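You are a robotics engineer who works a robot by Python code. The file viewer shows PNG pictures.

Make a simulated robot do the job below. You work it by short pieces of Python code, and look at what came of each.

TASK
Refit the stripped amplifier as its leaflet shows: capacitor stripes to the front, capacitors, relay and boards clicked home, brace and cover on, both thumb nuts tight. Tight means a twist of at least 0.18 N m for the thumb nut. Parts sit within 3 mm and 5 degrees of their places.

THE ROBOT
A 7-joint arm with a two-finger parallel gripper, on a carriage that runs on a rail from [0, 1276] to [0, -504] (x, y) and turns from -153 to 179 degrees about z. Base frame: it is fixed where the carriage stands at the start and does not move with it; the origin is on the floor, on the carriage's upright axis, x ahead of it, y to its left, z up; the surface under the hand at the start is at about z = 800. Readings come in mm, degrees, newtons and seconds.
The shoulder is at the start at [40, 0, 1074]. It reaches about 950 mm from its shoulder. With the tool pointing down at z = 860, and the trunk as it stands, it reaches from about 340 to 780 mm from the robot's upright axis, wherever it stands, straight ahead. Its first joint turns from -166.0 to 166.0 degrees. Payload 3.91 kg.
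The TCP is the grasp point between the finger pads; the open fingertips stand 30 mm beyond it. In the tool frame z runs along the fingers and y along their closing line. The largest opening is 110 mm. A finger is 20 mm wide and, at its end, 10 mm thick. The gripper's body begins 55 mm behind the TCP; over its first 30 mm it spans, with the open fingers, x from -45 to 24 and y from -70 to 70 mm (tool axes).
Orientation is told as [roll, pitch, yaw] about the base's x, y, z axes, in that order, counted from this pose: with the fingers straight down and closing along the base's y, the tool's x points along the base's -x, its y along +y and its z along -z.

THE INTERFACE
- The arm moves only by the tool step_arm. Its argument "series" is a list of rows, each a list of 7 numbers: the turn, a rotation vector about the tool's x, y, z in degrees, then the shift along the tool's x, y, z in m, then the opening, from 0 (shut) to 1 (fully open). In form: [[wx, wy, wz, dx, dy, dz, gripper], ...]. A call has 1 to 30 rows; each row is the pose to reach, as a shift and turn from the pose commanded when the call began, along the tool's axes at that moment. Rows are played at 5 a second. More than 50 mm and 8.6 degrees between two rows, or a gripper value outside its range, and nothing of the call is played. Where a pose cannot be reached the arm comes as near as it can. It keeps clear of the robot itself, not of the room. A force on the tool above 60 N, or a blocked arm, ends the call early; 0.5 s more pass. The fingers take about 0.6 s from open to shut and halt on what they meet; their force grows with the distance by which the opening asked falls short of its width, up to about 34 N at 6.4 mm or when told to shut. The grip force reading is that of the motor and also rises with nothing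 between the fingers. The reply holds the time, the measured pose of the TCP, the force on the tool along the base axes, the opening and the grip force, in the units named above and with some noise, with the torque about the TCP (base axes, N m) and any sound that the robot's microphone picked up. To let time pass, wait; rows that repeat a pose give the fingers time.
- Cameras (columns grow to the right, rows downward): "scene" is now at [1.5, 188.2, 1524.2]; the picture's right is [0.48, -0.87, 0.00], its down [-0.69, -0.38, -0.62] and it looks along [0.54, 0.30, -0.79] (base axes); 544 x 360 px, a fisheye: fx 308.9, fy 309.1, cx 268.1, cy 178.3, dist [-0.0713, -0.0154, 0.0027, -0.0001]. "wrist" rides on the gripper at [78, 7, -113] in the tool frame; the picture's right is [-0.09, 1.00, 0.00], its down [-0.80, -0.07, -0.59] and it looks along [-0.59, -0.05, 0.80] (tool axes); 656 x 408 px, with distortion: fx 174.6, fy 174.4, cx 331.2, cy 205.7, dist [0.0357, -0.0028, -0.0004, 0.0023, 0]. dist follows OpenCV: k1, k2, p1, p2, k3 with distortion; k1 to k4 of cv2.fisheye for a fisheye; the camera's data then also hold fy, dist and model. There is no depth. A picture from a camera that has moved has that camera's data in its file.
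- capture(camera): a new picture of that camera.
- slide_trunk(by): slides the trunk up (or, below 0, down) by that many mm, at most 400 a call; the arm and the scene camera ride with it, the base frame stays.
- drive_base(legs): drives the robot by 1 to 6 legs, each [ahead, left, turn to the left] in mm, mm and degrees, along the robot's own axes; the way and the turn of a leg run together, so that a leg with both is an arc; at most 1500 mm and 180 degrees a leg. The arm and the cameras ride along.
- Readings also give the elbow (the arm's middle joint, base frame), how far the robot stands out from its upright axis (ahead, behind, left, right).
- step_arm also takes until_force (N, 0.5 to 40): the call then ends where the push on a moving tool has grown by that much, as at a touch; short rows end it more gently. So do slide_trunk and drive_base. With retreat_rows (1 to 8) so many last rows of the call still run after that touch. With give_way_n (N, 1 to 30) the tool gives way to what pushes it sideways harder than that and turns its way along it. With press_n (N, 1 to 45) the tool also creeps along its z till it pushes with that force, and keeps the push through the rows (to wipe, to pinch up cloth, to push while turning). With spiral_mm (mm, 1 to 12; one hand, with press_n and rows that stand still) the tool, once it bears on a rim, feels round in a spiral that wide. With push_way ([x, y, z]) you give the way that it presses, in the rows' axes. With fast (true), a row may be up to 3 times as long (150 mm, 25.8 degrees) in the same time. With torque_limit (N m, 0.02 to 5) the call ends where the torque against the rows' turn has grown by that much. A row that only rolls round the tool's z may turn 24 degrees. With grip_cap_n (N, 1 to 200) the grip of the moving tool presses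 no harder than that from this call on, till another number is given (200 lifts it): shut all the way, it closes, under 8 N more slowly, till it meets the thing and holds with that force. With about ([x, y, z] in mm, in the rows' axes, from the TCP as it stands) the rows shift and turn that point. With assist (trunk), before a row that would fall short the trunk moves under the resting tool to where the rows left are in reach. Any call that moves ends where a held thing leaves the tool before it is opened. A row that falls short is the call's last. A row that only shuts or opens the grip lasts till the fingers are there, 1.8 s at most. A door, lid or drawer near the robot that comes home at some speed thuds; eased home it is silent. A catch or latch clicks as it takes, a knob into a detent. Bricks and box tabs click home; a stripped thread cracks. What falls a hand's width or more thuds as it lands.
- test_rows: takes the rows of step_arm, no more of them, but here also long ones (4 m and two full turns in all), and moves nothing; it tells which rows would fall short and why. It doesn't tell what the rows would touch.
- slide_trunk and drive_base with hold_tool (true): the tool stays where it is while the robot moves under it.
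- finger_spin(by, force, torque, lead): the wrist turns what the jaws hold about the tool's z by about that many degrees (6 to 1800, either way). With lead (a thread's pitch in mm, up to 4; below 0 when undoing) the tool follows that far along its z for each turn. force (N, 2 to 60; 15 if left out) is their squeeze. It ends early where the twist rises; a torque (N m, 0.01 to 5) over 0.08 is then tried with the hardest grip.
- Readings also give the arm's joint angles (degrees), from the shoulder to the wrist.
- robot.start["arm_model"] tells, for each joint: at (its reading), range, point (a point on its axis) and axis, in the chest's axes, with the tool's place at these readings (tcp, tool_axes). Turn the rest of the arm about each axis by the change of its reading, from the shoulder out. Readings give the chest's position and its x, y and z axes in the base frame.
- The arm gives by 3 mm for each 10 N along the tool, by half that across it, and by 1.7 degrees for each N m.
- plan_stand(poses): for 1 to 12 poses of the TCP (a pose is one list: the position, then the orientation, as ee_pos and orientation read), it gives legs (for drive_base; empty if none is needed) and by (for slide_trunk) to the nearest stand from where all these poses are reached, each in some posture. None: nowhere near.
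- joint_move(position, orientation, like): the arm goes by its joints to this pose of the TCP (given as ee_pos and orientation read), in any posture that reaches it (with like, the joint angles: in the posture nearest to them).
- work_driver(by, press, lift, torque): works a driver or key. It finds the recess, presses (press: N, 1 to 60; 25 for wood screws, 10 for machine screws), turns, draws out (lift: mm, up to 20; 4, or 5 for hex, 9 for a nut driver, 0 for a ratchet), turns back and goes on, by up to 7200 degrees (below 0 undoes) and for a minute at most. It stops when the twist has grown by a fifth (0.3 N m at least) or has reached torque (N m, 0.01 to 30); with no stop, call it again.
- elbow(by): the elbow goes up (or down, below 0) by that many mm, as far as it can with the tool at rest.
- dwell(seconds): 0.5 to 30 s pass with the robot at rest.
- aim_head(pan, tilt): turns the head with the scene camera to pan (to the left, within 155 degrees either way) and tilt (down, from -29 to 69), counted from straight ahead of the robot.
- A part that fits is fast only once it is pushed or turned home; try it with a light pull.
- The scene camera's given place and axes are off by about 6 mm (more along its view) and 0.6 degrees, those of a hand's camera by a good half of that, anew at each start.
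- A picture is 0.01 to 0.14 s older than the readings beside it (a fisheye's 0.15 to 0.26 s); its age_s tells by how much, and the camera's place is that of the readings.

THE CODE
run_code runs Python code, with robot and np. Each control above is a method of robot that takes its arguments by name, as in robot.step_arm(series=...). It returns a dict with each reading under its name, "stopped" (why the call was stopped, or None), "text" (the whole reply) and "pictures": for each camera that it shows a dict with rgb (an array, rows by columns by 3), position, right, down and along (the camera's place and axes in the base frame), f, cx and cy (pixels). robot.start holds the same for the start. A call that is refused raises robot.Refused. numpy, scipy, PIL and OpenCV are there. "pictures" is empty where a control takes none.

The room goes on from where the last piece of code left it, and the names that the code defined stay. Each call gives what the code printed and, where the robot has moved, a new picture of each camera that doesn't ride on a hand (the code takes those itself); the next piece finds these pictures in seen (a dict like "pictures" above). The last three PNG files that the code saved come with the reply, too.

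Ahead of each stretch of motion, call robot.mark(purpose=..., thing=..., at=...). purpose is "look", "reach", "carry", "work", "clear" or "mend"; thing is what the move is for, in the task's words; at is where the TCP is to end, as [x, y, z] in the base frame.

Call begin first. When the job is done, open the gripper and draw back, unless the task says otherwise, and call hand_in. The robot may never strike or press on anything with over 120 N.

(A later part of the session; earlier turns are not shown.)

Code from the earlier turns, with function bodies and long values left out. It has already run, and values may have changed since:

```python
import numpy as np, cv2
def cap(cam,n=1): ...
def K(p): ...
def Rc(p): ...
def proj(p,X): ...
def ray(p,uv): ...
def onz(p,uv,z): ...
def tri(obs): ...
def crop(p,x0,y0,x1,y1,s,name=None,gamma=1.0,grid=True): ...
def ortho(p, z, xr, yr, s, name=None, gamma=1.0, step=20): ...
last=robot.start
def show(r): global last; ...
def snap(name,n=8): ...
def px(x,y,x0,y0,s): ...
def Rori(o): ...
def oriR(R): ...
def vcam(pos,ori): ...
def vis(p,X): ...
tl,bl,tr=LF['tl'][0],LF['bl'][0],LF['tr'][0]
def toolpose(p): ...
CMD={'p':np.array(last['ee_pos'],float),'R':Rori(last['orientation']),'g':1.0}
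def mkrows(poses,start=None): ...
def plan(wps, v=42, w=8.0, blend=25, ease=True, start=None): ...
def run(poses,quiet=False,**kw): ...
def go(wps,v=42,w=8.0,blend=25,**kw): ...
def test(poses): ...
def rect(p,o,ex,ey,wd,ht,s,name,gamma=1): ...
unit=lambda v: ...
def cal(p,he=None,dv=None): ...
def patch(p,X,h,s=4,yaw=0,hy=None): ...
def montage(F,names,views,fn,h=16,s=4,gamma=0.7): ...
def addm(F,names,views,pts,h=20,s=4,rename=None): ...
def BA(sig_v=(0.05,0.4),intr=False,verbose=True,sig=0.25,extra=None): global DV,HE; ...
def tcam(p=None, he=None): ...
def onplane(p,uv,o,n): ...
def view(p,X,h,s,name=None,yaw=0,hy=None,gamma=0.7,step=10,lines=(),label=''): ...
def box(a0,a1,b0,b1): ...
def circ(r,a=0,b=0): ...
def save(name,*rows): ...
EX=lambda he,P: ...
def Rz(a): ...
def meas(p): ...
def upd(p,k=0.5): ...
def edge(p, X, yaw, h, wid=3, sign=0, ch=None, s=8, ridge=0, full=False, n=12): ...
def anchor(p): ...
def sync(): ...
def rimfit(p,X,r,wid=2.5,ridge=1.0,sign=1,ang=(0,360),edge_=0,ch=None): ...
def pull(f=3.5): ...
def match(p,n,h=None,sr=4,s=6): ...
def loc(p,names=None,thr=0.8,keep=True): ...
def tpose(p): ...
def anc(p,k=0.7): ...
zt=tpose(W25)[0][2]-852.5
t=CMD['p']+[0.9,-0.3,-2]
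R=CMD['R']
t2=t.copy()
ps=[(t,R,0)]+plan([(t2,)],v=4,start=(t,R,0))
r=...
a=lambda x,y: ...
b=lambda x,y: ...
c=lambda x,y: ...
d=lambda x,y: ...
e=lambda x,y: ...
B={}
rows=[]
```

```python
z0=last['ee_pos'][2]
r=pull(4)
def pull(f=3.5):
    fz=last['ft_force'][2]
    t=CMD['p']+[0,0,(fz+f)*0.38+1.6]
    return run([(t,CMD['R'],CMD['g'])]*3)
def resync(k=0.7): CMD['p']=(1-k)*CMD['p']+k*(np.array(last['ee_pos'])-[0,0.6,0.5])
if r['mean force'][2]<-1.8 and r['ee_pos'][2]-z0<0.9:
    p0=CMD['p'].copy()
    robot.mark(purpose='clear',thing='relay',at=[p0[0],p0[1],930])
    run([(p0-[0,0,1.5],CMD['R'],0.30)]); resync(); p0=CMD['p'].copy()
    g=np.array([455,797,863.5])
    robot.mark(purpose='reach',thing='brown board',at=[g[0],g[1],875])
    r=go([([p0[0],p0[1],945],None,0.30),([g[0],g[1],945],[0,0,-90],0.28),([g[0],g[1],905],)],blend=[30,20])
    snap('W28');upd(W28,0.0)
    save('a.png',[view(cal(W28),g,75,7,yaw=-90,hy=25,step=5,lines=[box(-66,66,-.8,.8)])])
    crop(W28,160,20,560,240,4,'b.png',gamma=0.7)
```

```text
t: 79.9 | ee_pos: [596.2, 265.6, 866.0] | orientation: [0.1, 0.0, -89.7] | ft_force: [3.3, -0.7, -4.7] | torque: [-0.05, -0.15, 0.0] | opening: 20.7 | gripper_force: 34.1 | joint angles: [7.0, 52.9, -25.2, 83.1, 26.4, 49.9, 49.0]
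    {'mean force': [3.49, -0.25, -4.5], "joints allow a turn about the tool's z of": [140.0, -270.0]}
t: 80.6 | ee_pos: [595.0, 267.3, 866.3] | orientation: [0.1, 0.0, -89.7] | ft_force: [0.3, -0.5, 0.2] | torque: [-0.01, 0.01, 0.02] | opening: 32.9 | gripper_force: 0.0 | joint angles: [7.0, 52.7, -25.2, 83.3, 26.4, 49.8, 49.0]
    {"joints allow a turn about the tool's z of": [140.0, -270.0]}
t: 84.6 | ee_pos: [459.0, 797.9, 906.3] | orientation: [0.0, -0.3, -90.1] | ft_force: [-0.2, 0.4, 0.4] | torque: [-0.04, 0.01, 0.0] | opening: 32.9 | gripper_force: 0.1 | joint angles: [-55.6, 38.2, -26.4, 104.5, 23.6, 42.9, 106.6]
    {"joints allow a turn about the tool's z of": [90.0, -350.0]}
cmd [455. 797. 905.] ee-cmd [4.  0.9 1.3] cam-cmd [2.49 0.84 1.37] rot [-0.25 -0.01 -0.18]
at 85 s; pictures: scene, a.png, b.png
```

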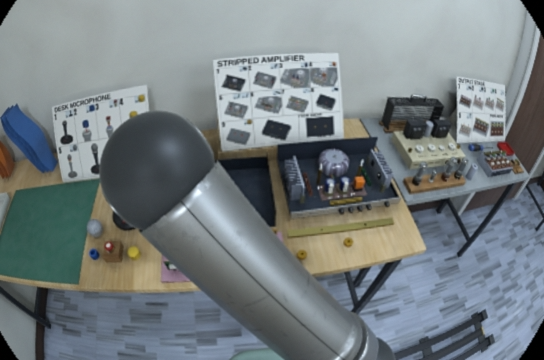

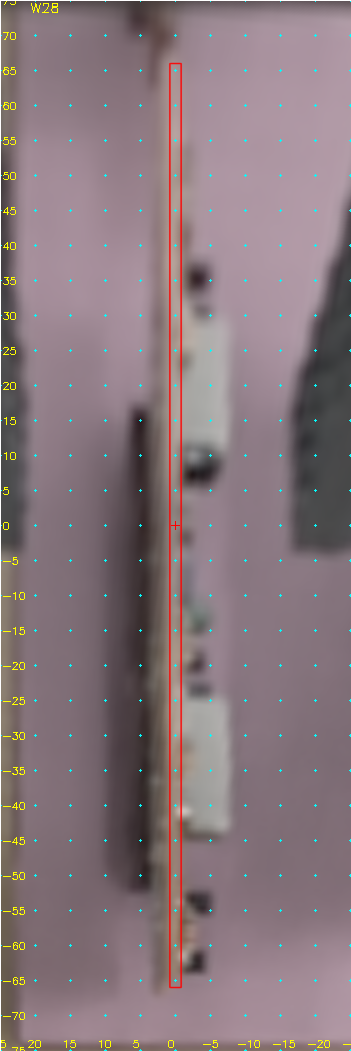

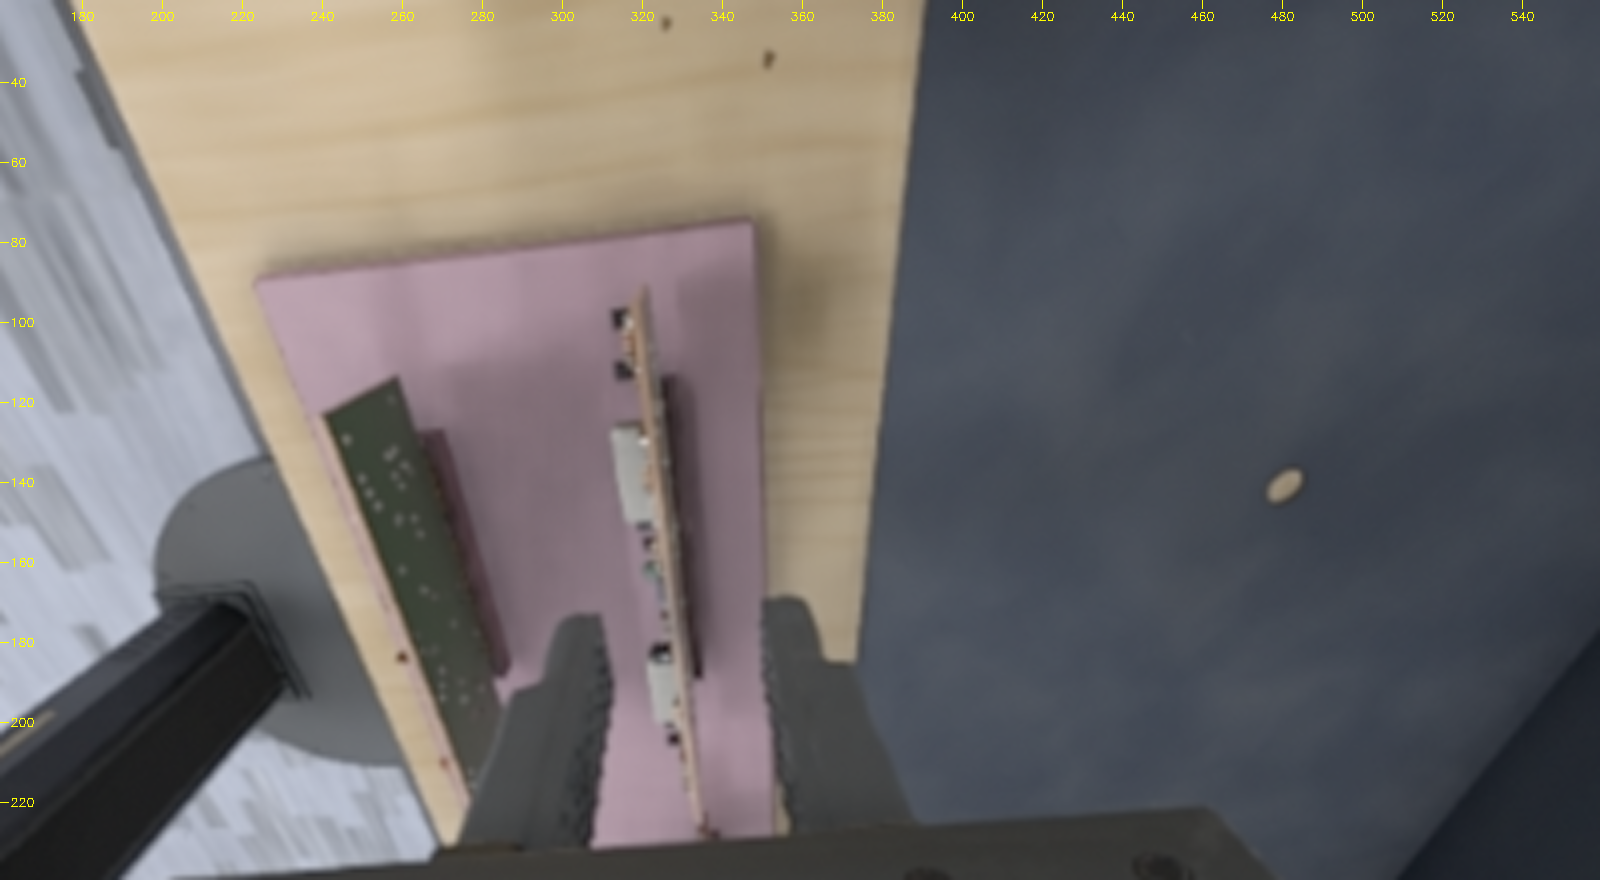

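```python
anc(W28,0.8)
g=np.array([454.4,800.5,877.0])
robot.mark(purpose='reach',thing='brown board',at=g.tolist())
ps=plan([(g,[0,0,-90],0.16)],v=14); ps+=[(ps[-1][0],ps[-1][1],0.0)]
r=run(ps)
snap('W29');upd(W29,0.3)
zt=meas(W29)[0][2]-863.5; print(zt)
save('a.png',[view(tcam(W29),[0,0,zt],75,7,yaw=180,hy=25,step=5)])
crop(W29,160,20,560,240,4,'b.png',gamma=0.7)
```

```text
t: 86.0 | ee_pos: [454.8, 799.8, 877.7] | orientation: [0.1, 0.1, -90.2] | ft_force: [0.9, -0.5, -0.7] | torque: [0.0, -0.07, 0.06] | opening: 1.6 | gripper_force: 34.3 | joint angles: [-54.6, 40.9, -24.6, 105.2, 25.4, 39.3, 105.4]
    {"joints allow a turn about the tool's z of": [90.0, -350.0]}
cmd [454.4 800.5 877. ] ee-cmd [ 0.4 -0.7  0.7] cam-cmd [ 1.1  -1.27  0.3 ] rot [ 0.05 -0.06 -0.23]
13.998331535324496
at 86 s; pictures: scene, a.png, b.png
```

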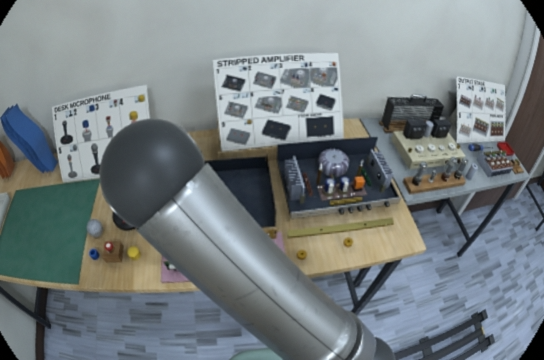

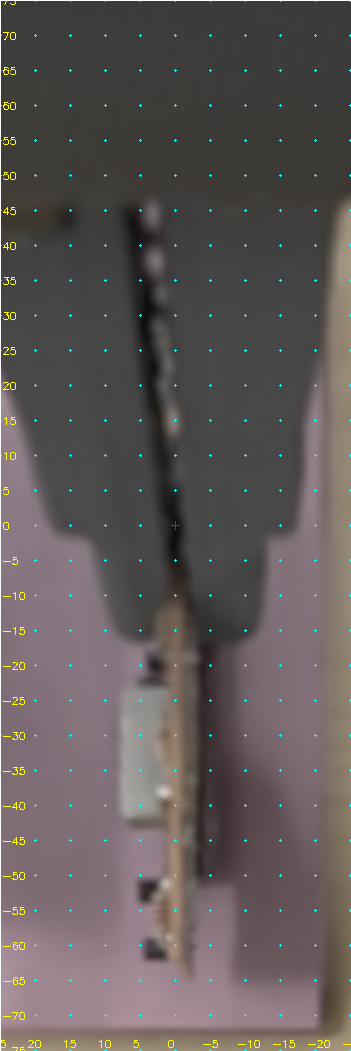

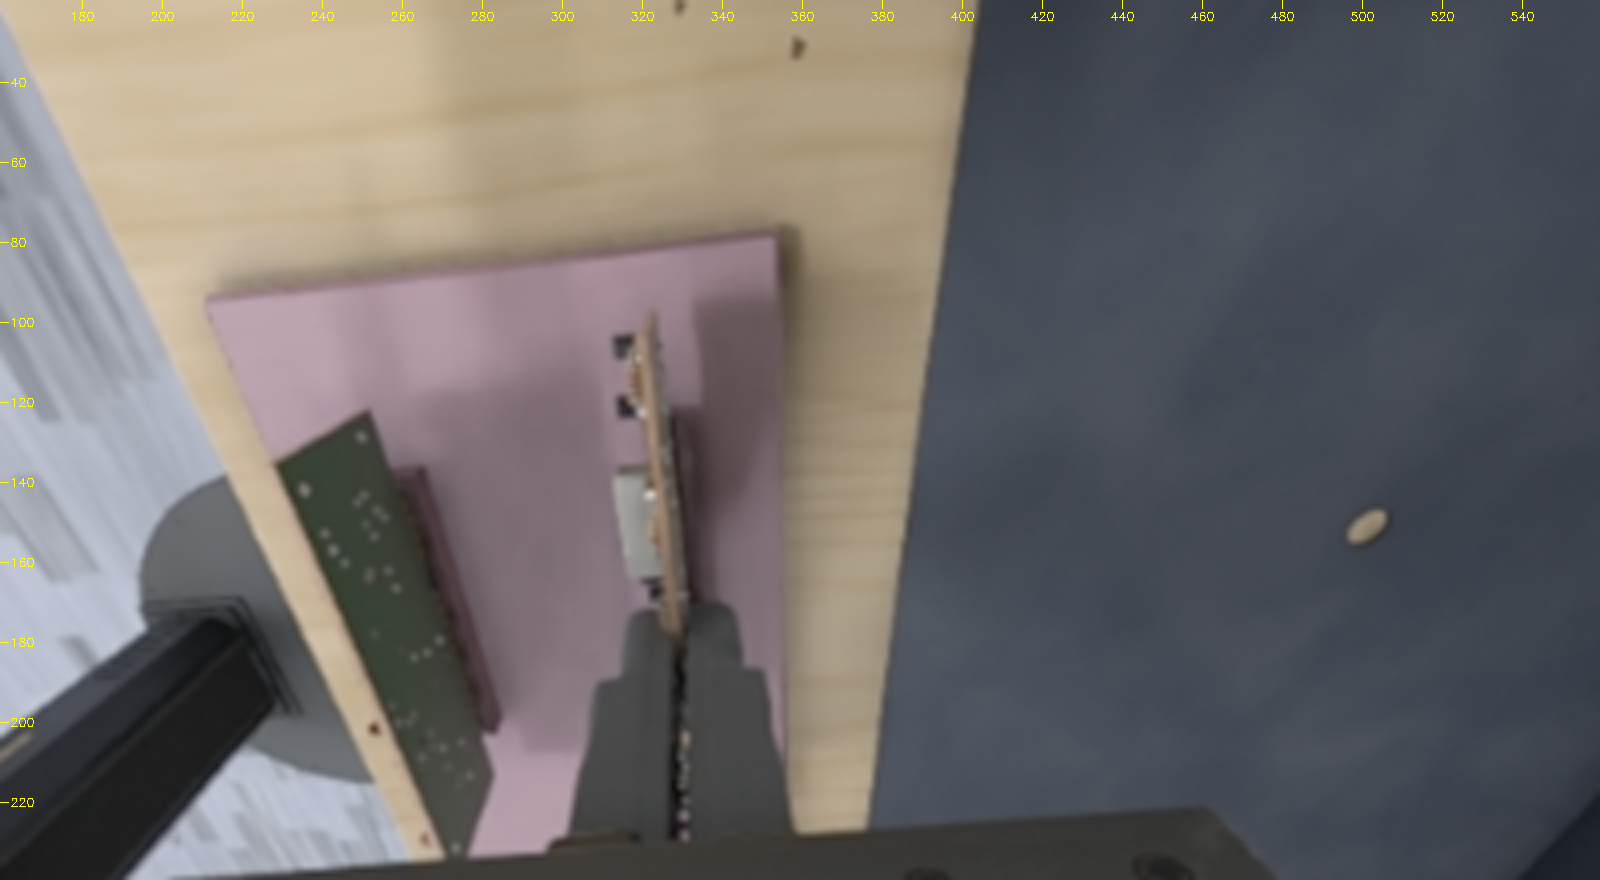

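```python
R=Rori([0,0,0.5]); t=np.array([635.4,419.2,896])
robot.mark(purpose='carry',thing='brown board',at=[t[0],t[1],880])
p0=CMD['p'].copy()
ps=plan([(p0+[0,0,14],)],v=7,ease=False)
ps+=plan([([p0[0],p0[1],985],[0,0,-80]),([t[0],t[1],985],R),(t,R)],v=36,w=7,blend=[35,25],start=ps[-1])
r=run(ps)
snap('W30');upd(W30,0.0);loc(W30)
tp,tR=tpose(W30); print(tp,oriR(tR))
zt=14
print('board in tool',edge(tcam(W30),[36,0,zt],0,24,ridge=0.7,wid=1.5,ch=[1,0,-1]),edge(tcam(W29),[36,0,zt],0,24,ridge=0.7,wid=1.5,ch=[1,0,-1]))
save('a.png',[view(tcam(q),[40,0,zt],40,12,yaw=180,hy=15,step=5) for q in (W29,W30)]+[view(cal(W30),[605,419.5,820],40,12,yaw=0.4,hy=15,step=5),view(cal(W30),[605,419.5,tp[2]-zt],40,12,yaw=0.4,hy=15,step=5)])
crop(W30,160,20,560,240,4,'b.png',gamma=0.7)
save('c.png',*[[rect(cal(q),np.array([391,860,865.]),np.array([0,-1.,0]),np.array([0,0,-1.]),130,62,8,None,0.6)] for q in (W28,W29)])
```

```text
t: 90.6 | ee_pos: [633.3, 417.9, 896.3] | orientation: [0.2, 0.1, 0.3] | ft_force: [0.8, -0.8, -0.5] | torque: [0.01, -0.01, -0.02] | opening: 1.6 | gripper_force: 34.6 | joint angles: [1.1, 47.1, -10.6, 84.3, 10.4, 49.6, -15.5]
    {"joints allow a turn about the tool's z of": [220.0, -200.0]}
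cmd [635.4 419.2 896. ] ee-cmd [-2.1 -1.3  0.3] cam-cmd [-2.5  -0.88 -0.71] rot [ 0.19  0.08 -0.18]
loc W30 [ 0.01 -0.01  0.03 -0.17 -0.5  -0.31] {'m1': 0.1, 'm2': 0.1, 'p1': 0.1, 'p2': 0.2, 'p3': 0.4, 'p4': 0.2, 'ky': 0.1}
[632.76 417.86 894.99] [0.19 0.06 0.36]
board in tool [ 0.06 -0.17  0.05] [-0.07 -0.12  0.02]
at 91 s; pictures: scene, a.png, b.png, c.png
```

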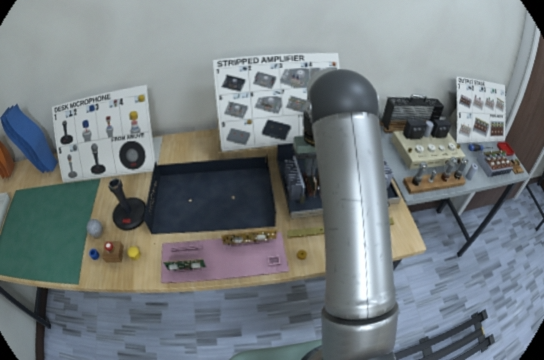

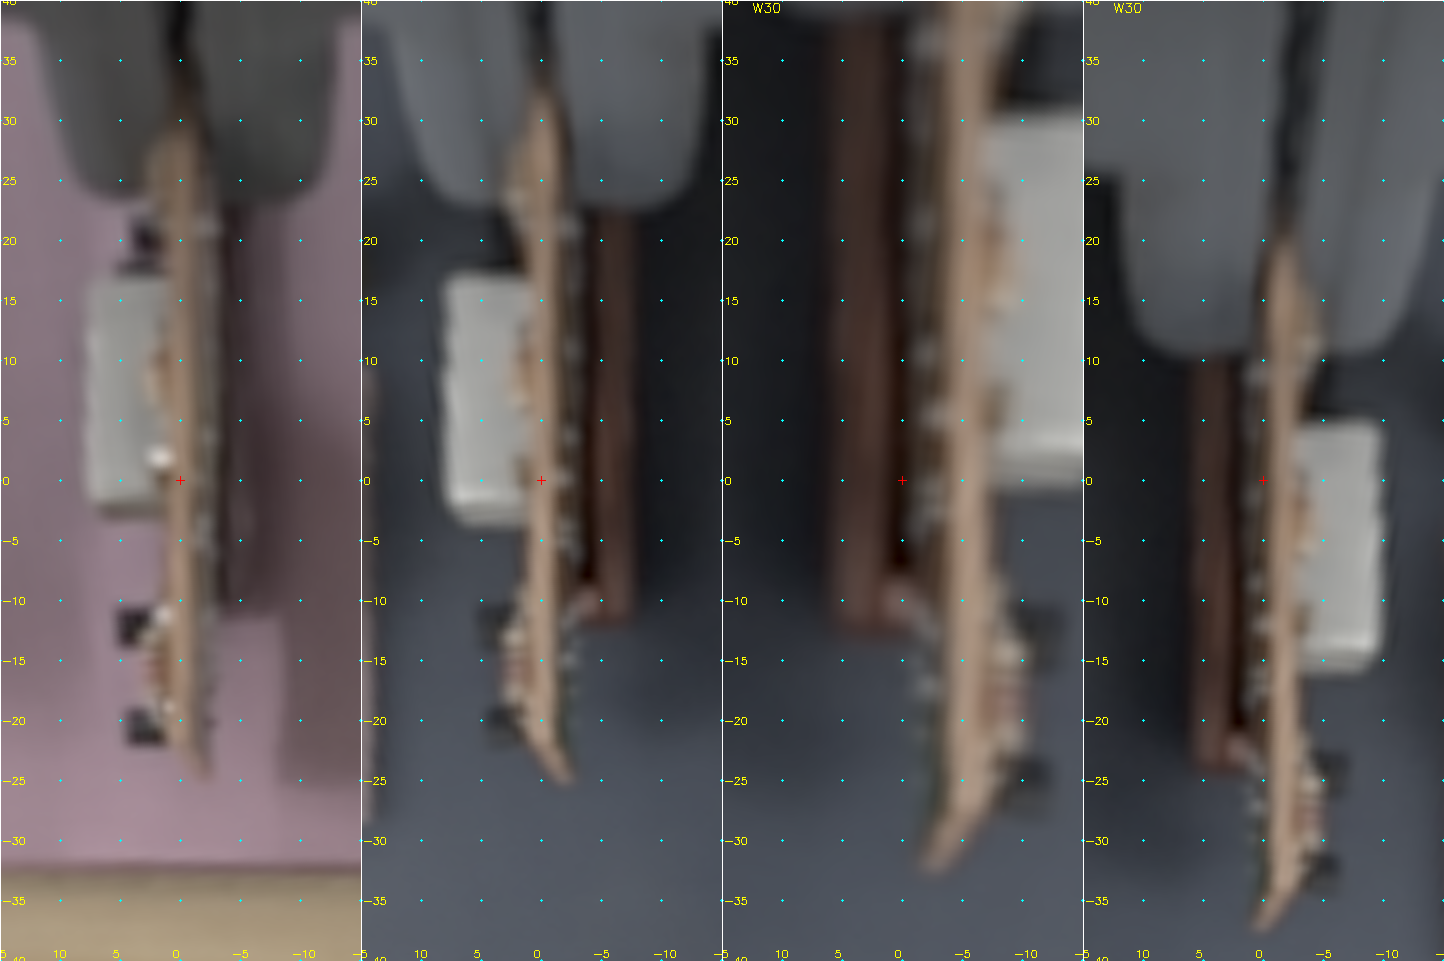

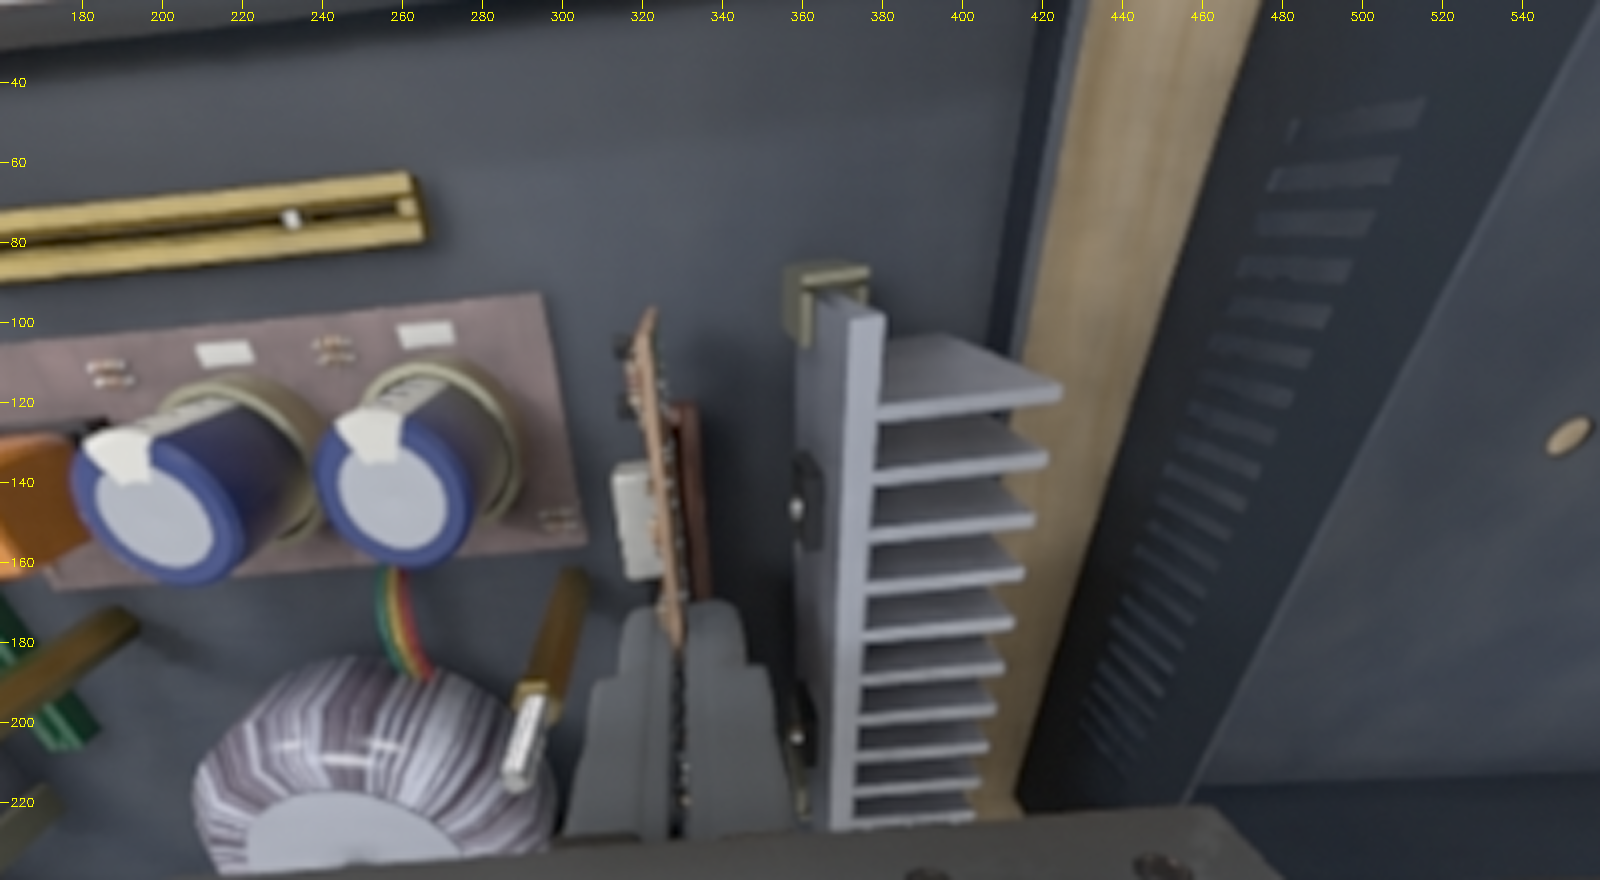

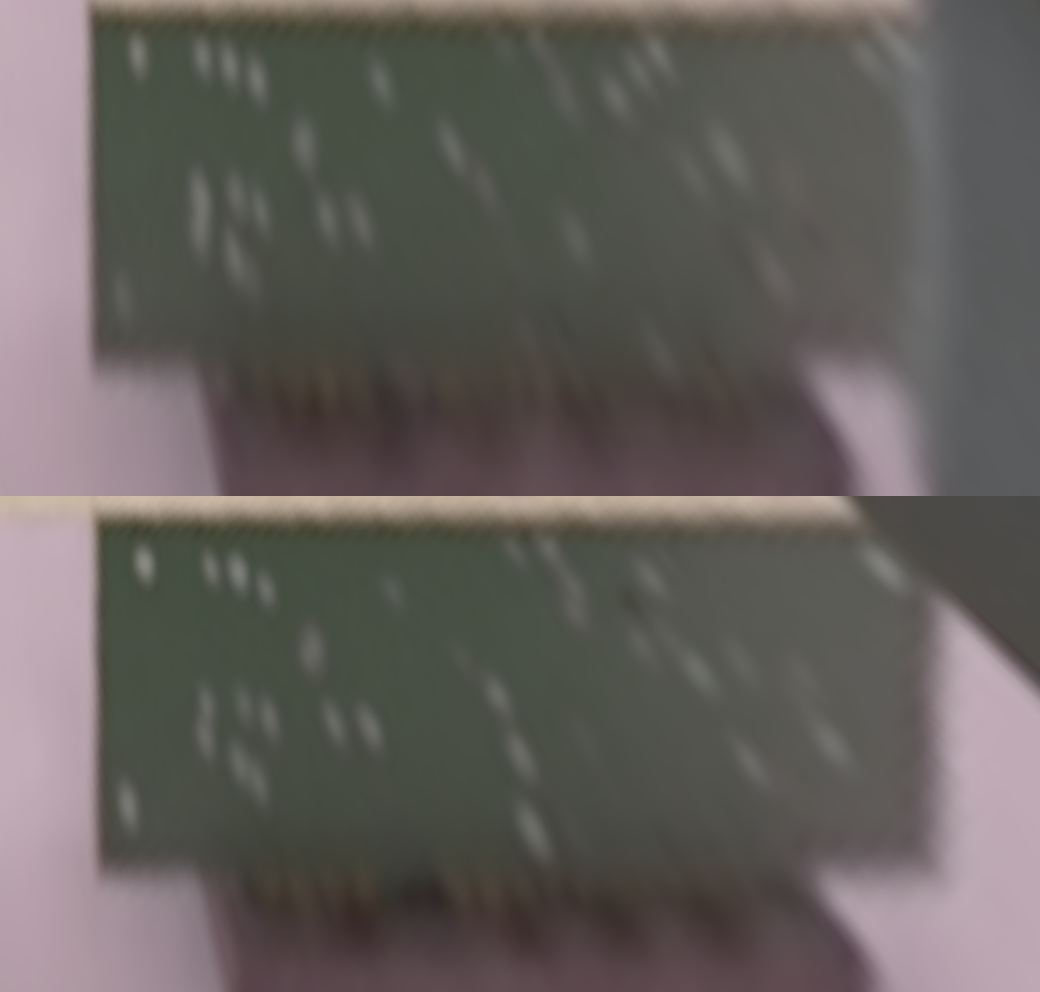

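```python
t=CMD['p']+[2.3,1.6,-4]; R=CMD['R']
r=run([((t+CMD['p'])/2,R,0),(t,R,0)])
snap('W31');loc(W31)
tp,tR=tpose(W31); print(tp,oriR(tR),'tab',tp+tR@[-3.8,0.1,69])
save('a.png',[view(cal(W31),[605,419.5,820],40,12,yaw=0.4,hy=15,step=5),view(cal(W31),[605,419.5,tp[2]-zt],40,12,yaw=0.4,hy=15,step=5)])
```

```text
t: 91.5 | ee_pos: [636.1, 419.6, 891.9] | orientation: [0.2, 0.1, 0.3] | ft_force: [0.0, -0.5, 0.8] | torque: [0.01, 0.02, -0.01] | opening: 1.6 | gripper_force: 33.7 | joint angles: [1.0, 47.8, -10.5, 83.6, 10.4, 49.6, -15.3]
    {"joints allow a turn about the tool's z of": [220.0, -200.0]}
loc W31 [ 0.04 -0.01  0.07  0.16  0.67 -0.29] {'m1': 0.1, 'm2': 0.0, 'p1': 0.1, 'p2': 0.1, 'p3': 0.1, 'p4': 0.4, 'ky': 0.1}
[636.08 419.36 891.41] [0.18 0.06 0.33] tab [639.8  419.69 822.4 ]
at 91 s; pictures: scene, a.png
```

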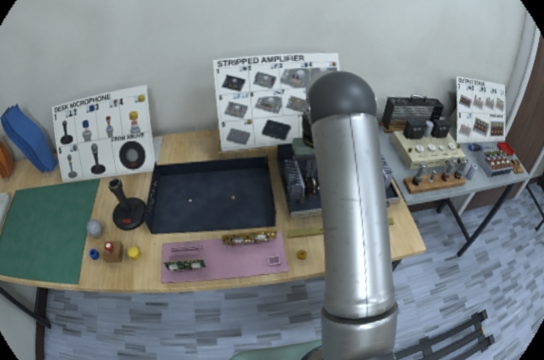

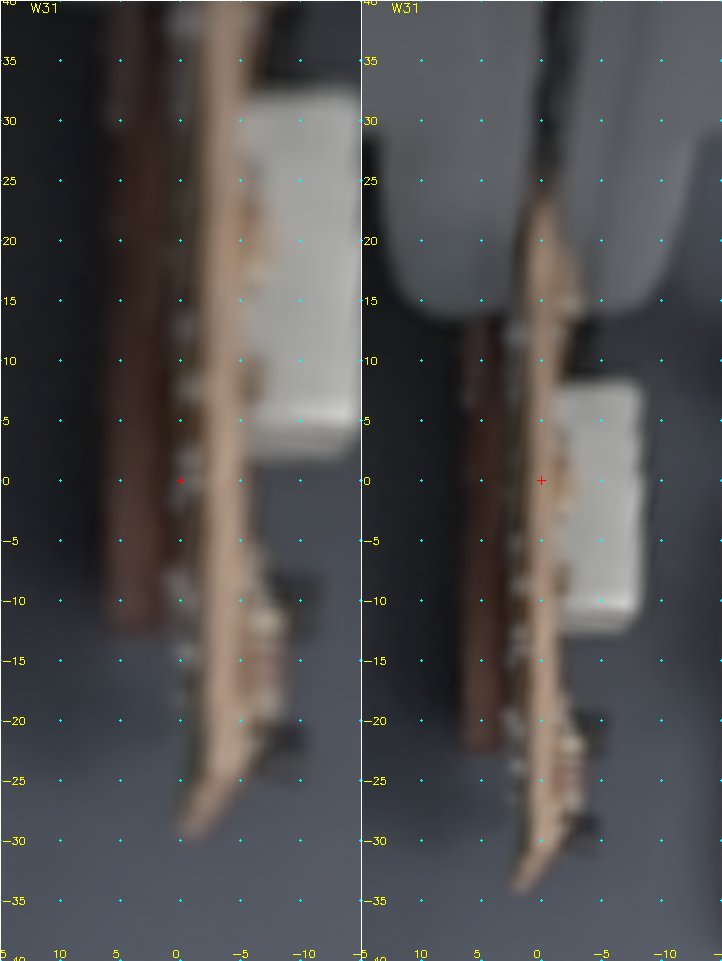

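```python
t=CMD['p']+[-1.0,0.1,-1]; R=CMD['R']; t2=t.copy(); t2[2]=874.5
robot.mark(purpose='work',thing='brown board',at=[t[0],t[1],880])
ps=[(t,R,0)]+plan([(t2,)],v=3.2,start=(t,R,0))
r=run(ps,until_force=22)
if r.get('heard') and not r['stopped']: r=pull(3)
snap('W32');loc(W32);print(tpose(W32)[0])
save('a.png',[view(tcam(q),[40,0,zt],40,12,yaw=180,hy=15,step=5) for q in (W31,W32)])
```

```text
t: 93.3 | ee_pos: [633.9, 421.3, 882.4] | orientation: [0.1, 0.2, 0.3] | ft_force: [-7.1, 1.1, 18.9] | torque: [0.0, 0.2, 0.0] | opening: 1.6 | gripper_force: 33.7 | joint angles: [1.1, 48.8, -10.3, 83.7, 10.5, 48.6, -15.3]
    {"joints allow a turn about the tool's z of": [220.0, -200.0], 'heard': 'snap'}
t: 94.0 | ee_pos: [633.9, 421.3, 882.4] | orientation: [0.1, 0.2, 0.3] | ft_force: [-2.3, 0.6, -3.6] | torque: [-0.06, -0.02, -0.07] | opening: 1.6 | gripper_force: 33.8 | joint angles: [1.1, 48.5, -10.3, 84.1, 10.5, 48.5, -15.3]
    {'mean force': [-2.59, 1.04, -2.8], "joints allow a turn about the tool's z of": [220.0, -200.0]}
loc W32 [ 0.03  0.01  0.06  0.05 -0.61 -1.19] {'m1': 0.1, 'm2': 0.1, 'p1': 0.1, 'p2': 0.1, 'p3': 0.2, 'p4': 0.1, 'ky': 0.1}
[634.46 419.93 881.39]
at 94 s; pictures: scene, a.png
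```

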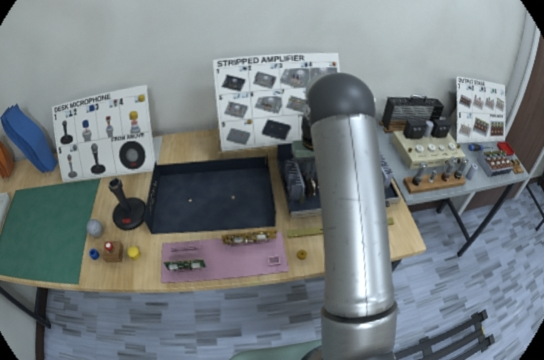

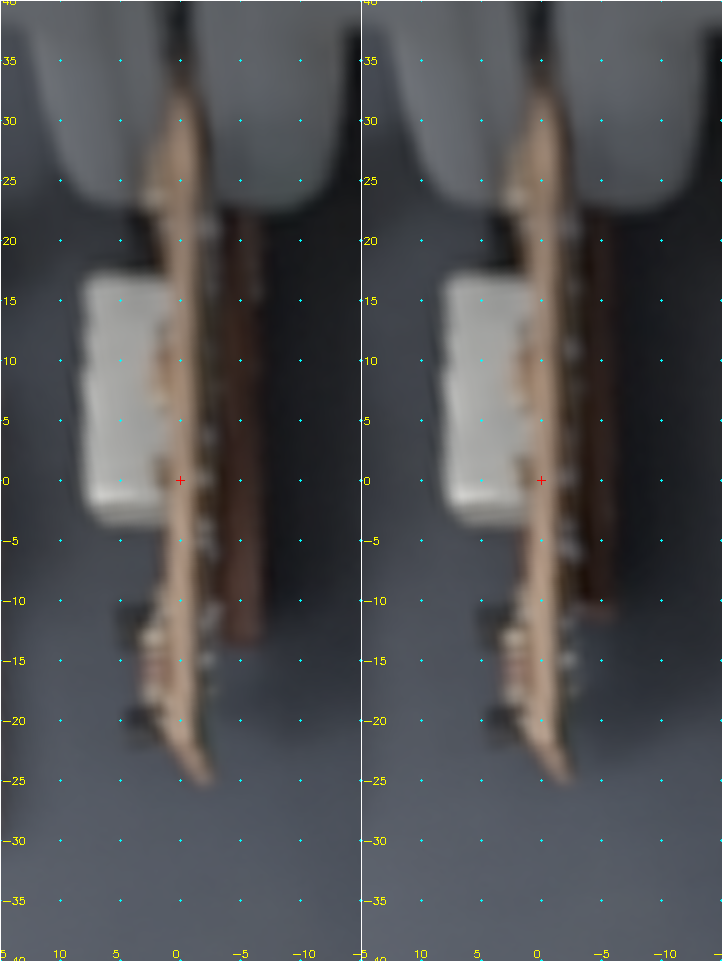

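```python
p0=CMD['p'].copy()
robot.mark(purpose='clear',thing='brown board',at=[p0[0],p0[1],940])
run([(p0-[0.4,0,1.5],CMD['R'],0.14)]); resync(); p0=CMD['p'].copy()
g=np.array([390,796.5,863.5])
robot.mark(purpose='reach',thing='green board',at=[g[0],g[1],878])
r=go([([p0[0],p0[1],955],None,0.14),([g[0],g[1],945],[0,0,84],0.26),([g[0],g[1],905],[0,0,90])],blend=[28,20])
snap('W33');upd(W33,0.0)
save('a.png',[view(cal(W33),g,70,8,yaw=90,hy=25,step=5,lines=[box(-52.5,52.5,-.8,.8)])])
crop(W33,160,20,560,240,4,'b.png',gamma=0.7)
print(edge(cal(W33),g,90,48,ridge=0.7,wid=2.5,ch=[1,0,-1]))
```

```text
t: 94.8 | ee_pos: [635.2, 421.0, 882.7] | orientation: [0.1, 0.2, 0.3] | ft_force: [0.1, 0.0, -0.5] | torque: [-0.04, 0.03, 0.0] | opening: 15.9 | gripper_force: 0.1 | joint angles: [1.1, 48.4, -10.3, 84.1, 10.4, 48.5, -15.3]
    {"joints allow a turn about the tool's z of": [220.0, -200.0]}
t: 98.4 | ee_pos: [388.3, 795.7, 907.1] | orientation: [0.5, -0.2, 90.0] | ft_force: [0.7, 0.5, -0.1] | torque: [-0.02, -0.01, 0.03] | opening: 29.7 | gripper_force: 0.1 | joint angles: [-29.6, 29.8, 12.5, 116.0, -9.9, 35.2, -41.4]
    {"joints allow a turn about the tool's z of": [280.0, -180.0]}
cmd [390.  796.5 905. ] ee-cmd [-1.7 -0.8  2.1] cam-cmd [-2.18 -1.98  2.26] rot [ 0.29  0.46 -0.05]
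[2.37 0.22 0.05]
at 98 s; pictures: scene, a.png, b.png
```

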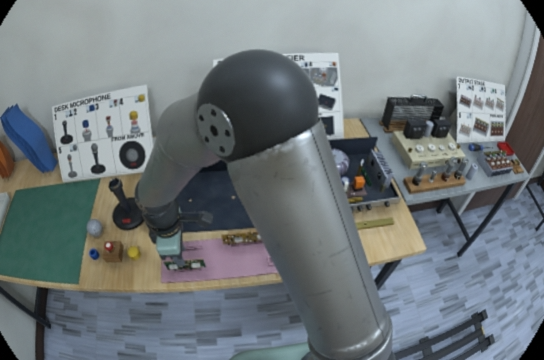

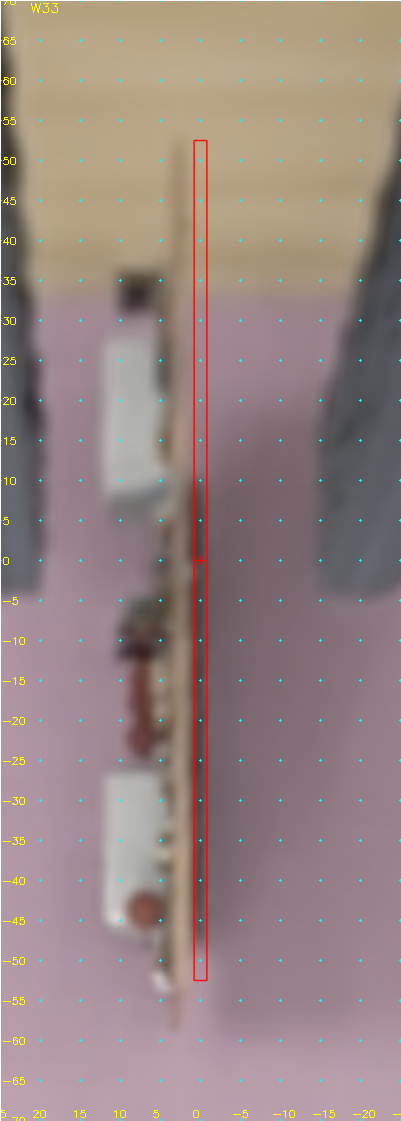

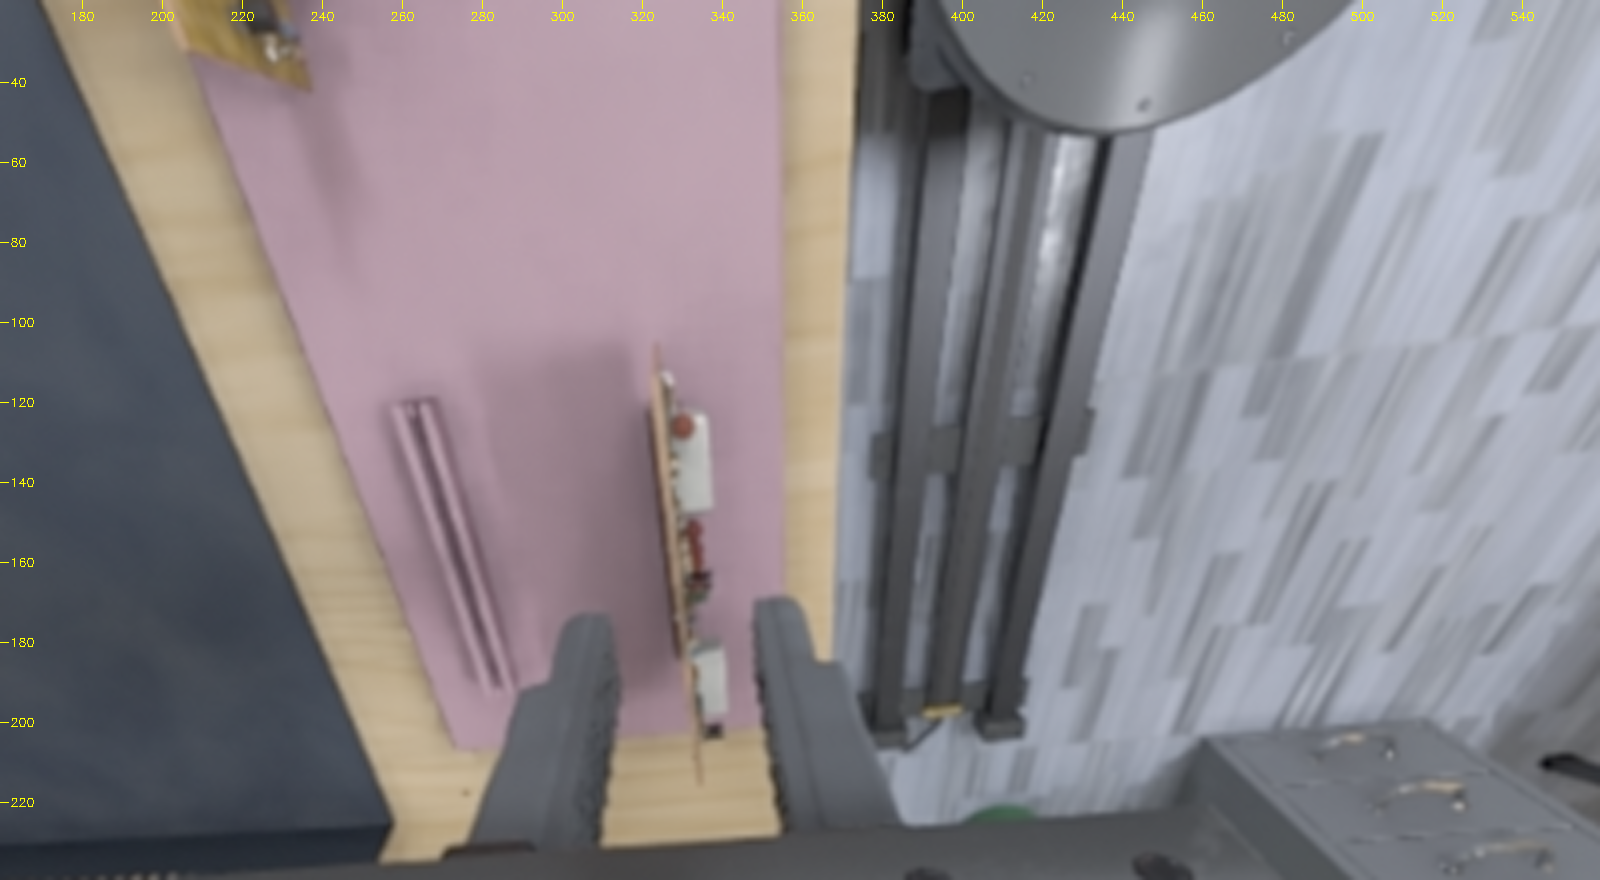

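```python
upd(W33,0.6); anc(W33,0.6)
g=np.array([387.7,796.0,878.5])
robot.mark(purpose='reach',thing='green board',at=g.tolist())
ps=plan([(g,[0,0,90.2],0.16)],v=14); ps+=[(ps[-1][0],ps[-1][1],0.0)]
r=run(ps)
snap('W34');upd(W34,0.5)
zt=meas(W34)[0][2]-863.5; print(zt)
if 0.8<r['opening']<3:
    R=Rori([0,0,0.4]); t=np.array([639.4,216.6,826+55+zt])
    robot.mark(purpose='carry',thing='green board',at=[t[0],t[1],882])
    p0=CMD['p'].copy()
    ps=plan([(p0+[0,0,14],)],v=7,ease=False)
    ps+=plan([([p0[0],p0[1],985],[0,0,84]),([t[0],t[1],990],R),(t,R)],v=38,w=7,blend=[35,22],start=ps[-1])
    r=run(ps)
    snap('W35');upd(W35,0.0);loc(W35)
    tp,tR=tpose(W35); print(tp,oriR(tR))
    print('board in tool',edge(tcam(W35),[32,0,zt],0,18,ridge=0.7,wid=1.5,ch=[1,0,-1]),edge(tcam(W34),[32,0,zt],0,18,ridge=0.7,wid=1.5,ch=[1,0,-1]))
    save('a.png',[view(tcam(q),[40,0,zt],40,12,yaw=180,hy=15,step=5) for q in (W34,W35)]+[view(cal(W35),[610,216.5,820],40,12,yaw=0.4,hy=15,step=5),view(cal(W35),[610,216.5,tp[2]-zt],40,12,yaw=0.4,hy=15,step=5)])
    crop(W35,160,20,560,240,4,'b.png',gamma=0.7)
    save('c.png',[view(cal(q),[639.4,216.6,820],50,9,yaw=0.4,hy=12,step=5) for q in (W14,W15,W26,W27,W18,W19,W30)])
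```

```text
cmd [390.  796.5 905. ] ee-cmd [-1.7 -0.8  2.1] cam-cmd [-2.18 -1.98  2.26] rot [ 0.29  0.46 -0.05]
t: 99.7 | ee_pos: [390.5, 798.3, 879.4] | orientation: [0.0, 0.1, 90.3] | ft_force: [-0.2, -0.3, -0.7] | torque: [0.01, -0.02, 0.03] | opening: 1.9 | gripper_force: 34.3 | joint angles: [-31.2, 33.5, 11.1, 115.8, -11.8, 31.7, -39.8]
    {"joints allow a turn about the tool's z of": [280.0, -180.0]}
cmd [387.7 796.  878.5] ee-cmd [2.8 2.3 0.9] cam-cmd [2.61 2.05 0.75] rot [-0.07 -0.02  0.04]
15.825663664374474
t: 105.3 | ee_pos: [640.0, 216.4, 897.8] | orientation: [0.0, -0.3, 0.6] | ft_force: [-0.4, 1.1, -1.1] | torque: [0.0, 0.0, 0.0] | opening: 1.9 | gripper_force: 34.2 | joint angles: [19.2, 56.6, -12.1, 65.0, 12.0, 59.2, -32.7]
    {"joints allow a turn about the tool's z of": [230.0, -170.0]}
cmd [639.4  216.6  896.83] ee-cmd [ 0.6  -0.2   0.97] cam-cmd [ 0.21 -1.05 -0.53] rot [-0.   -0.37  0.14]
loc W35 [-0.05 -0.07  0.06  1.38 -0.51  0.51] {'m1': 0.0, 'm2': 0.2, 'p1': 0.2, 'p2': 0.1, 'p3': 0.1, 'p4': 0.4, 'ky': 0.1}
[641.14 215.04 896.91] [-0.05 -0.51  0.54]
board in tool [ 1.12 -0.02  0.04] [ 1.15 -0.    0.02]
at 105 s; pictures: scene, a.png, b.png, c.png
```

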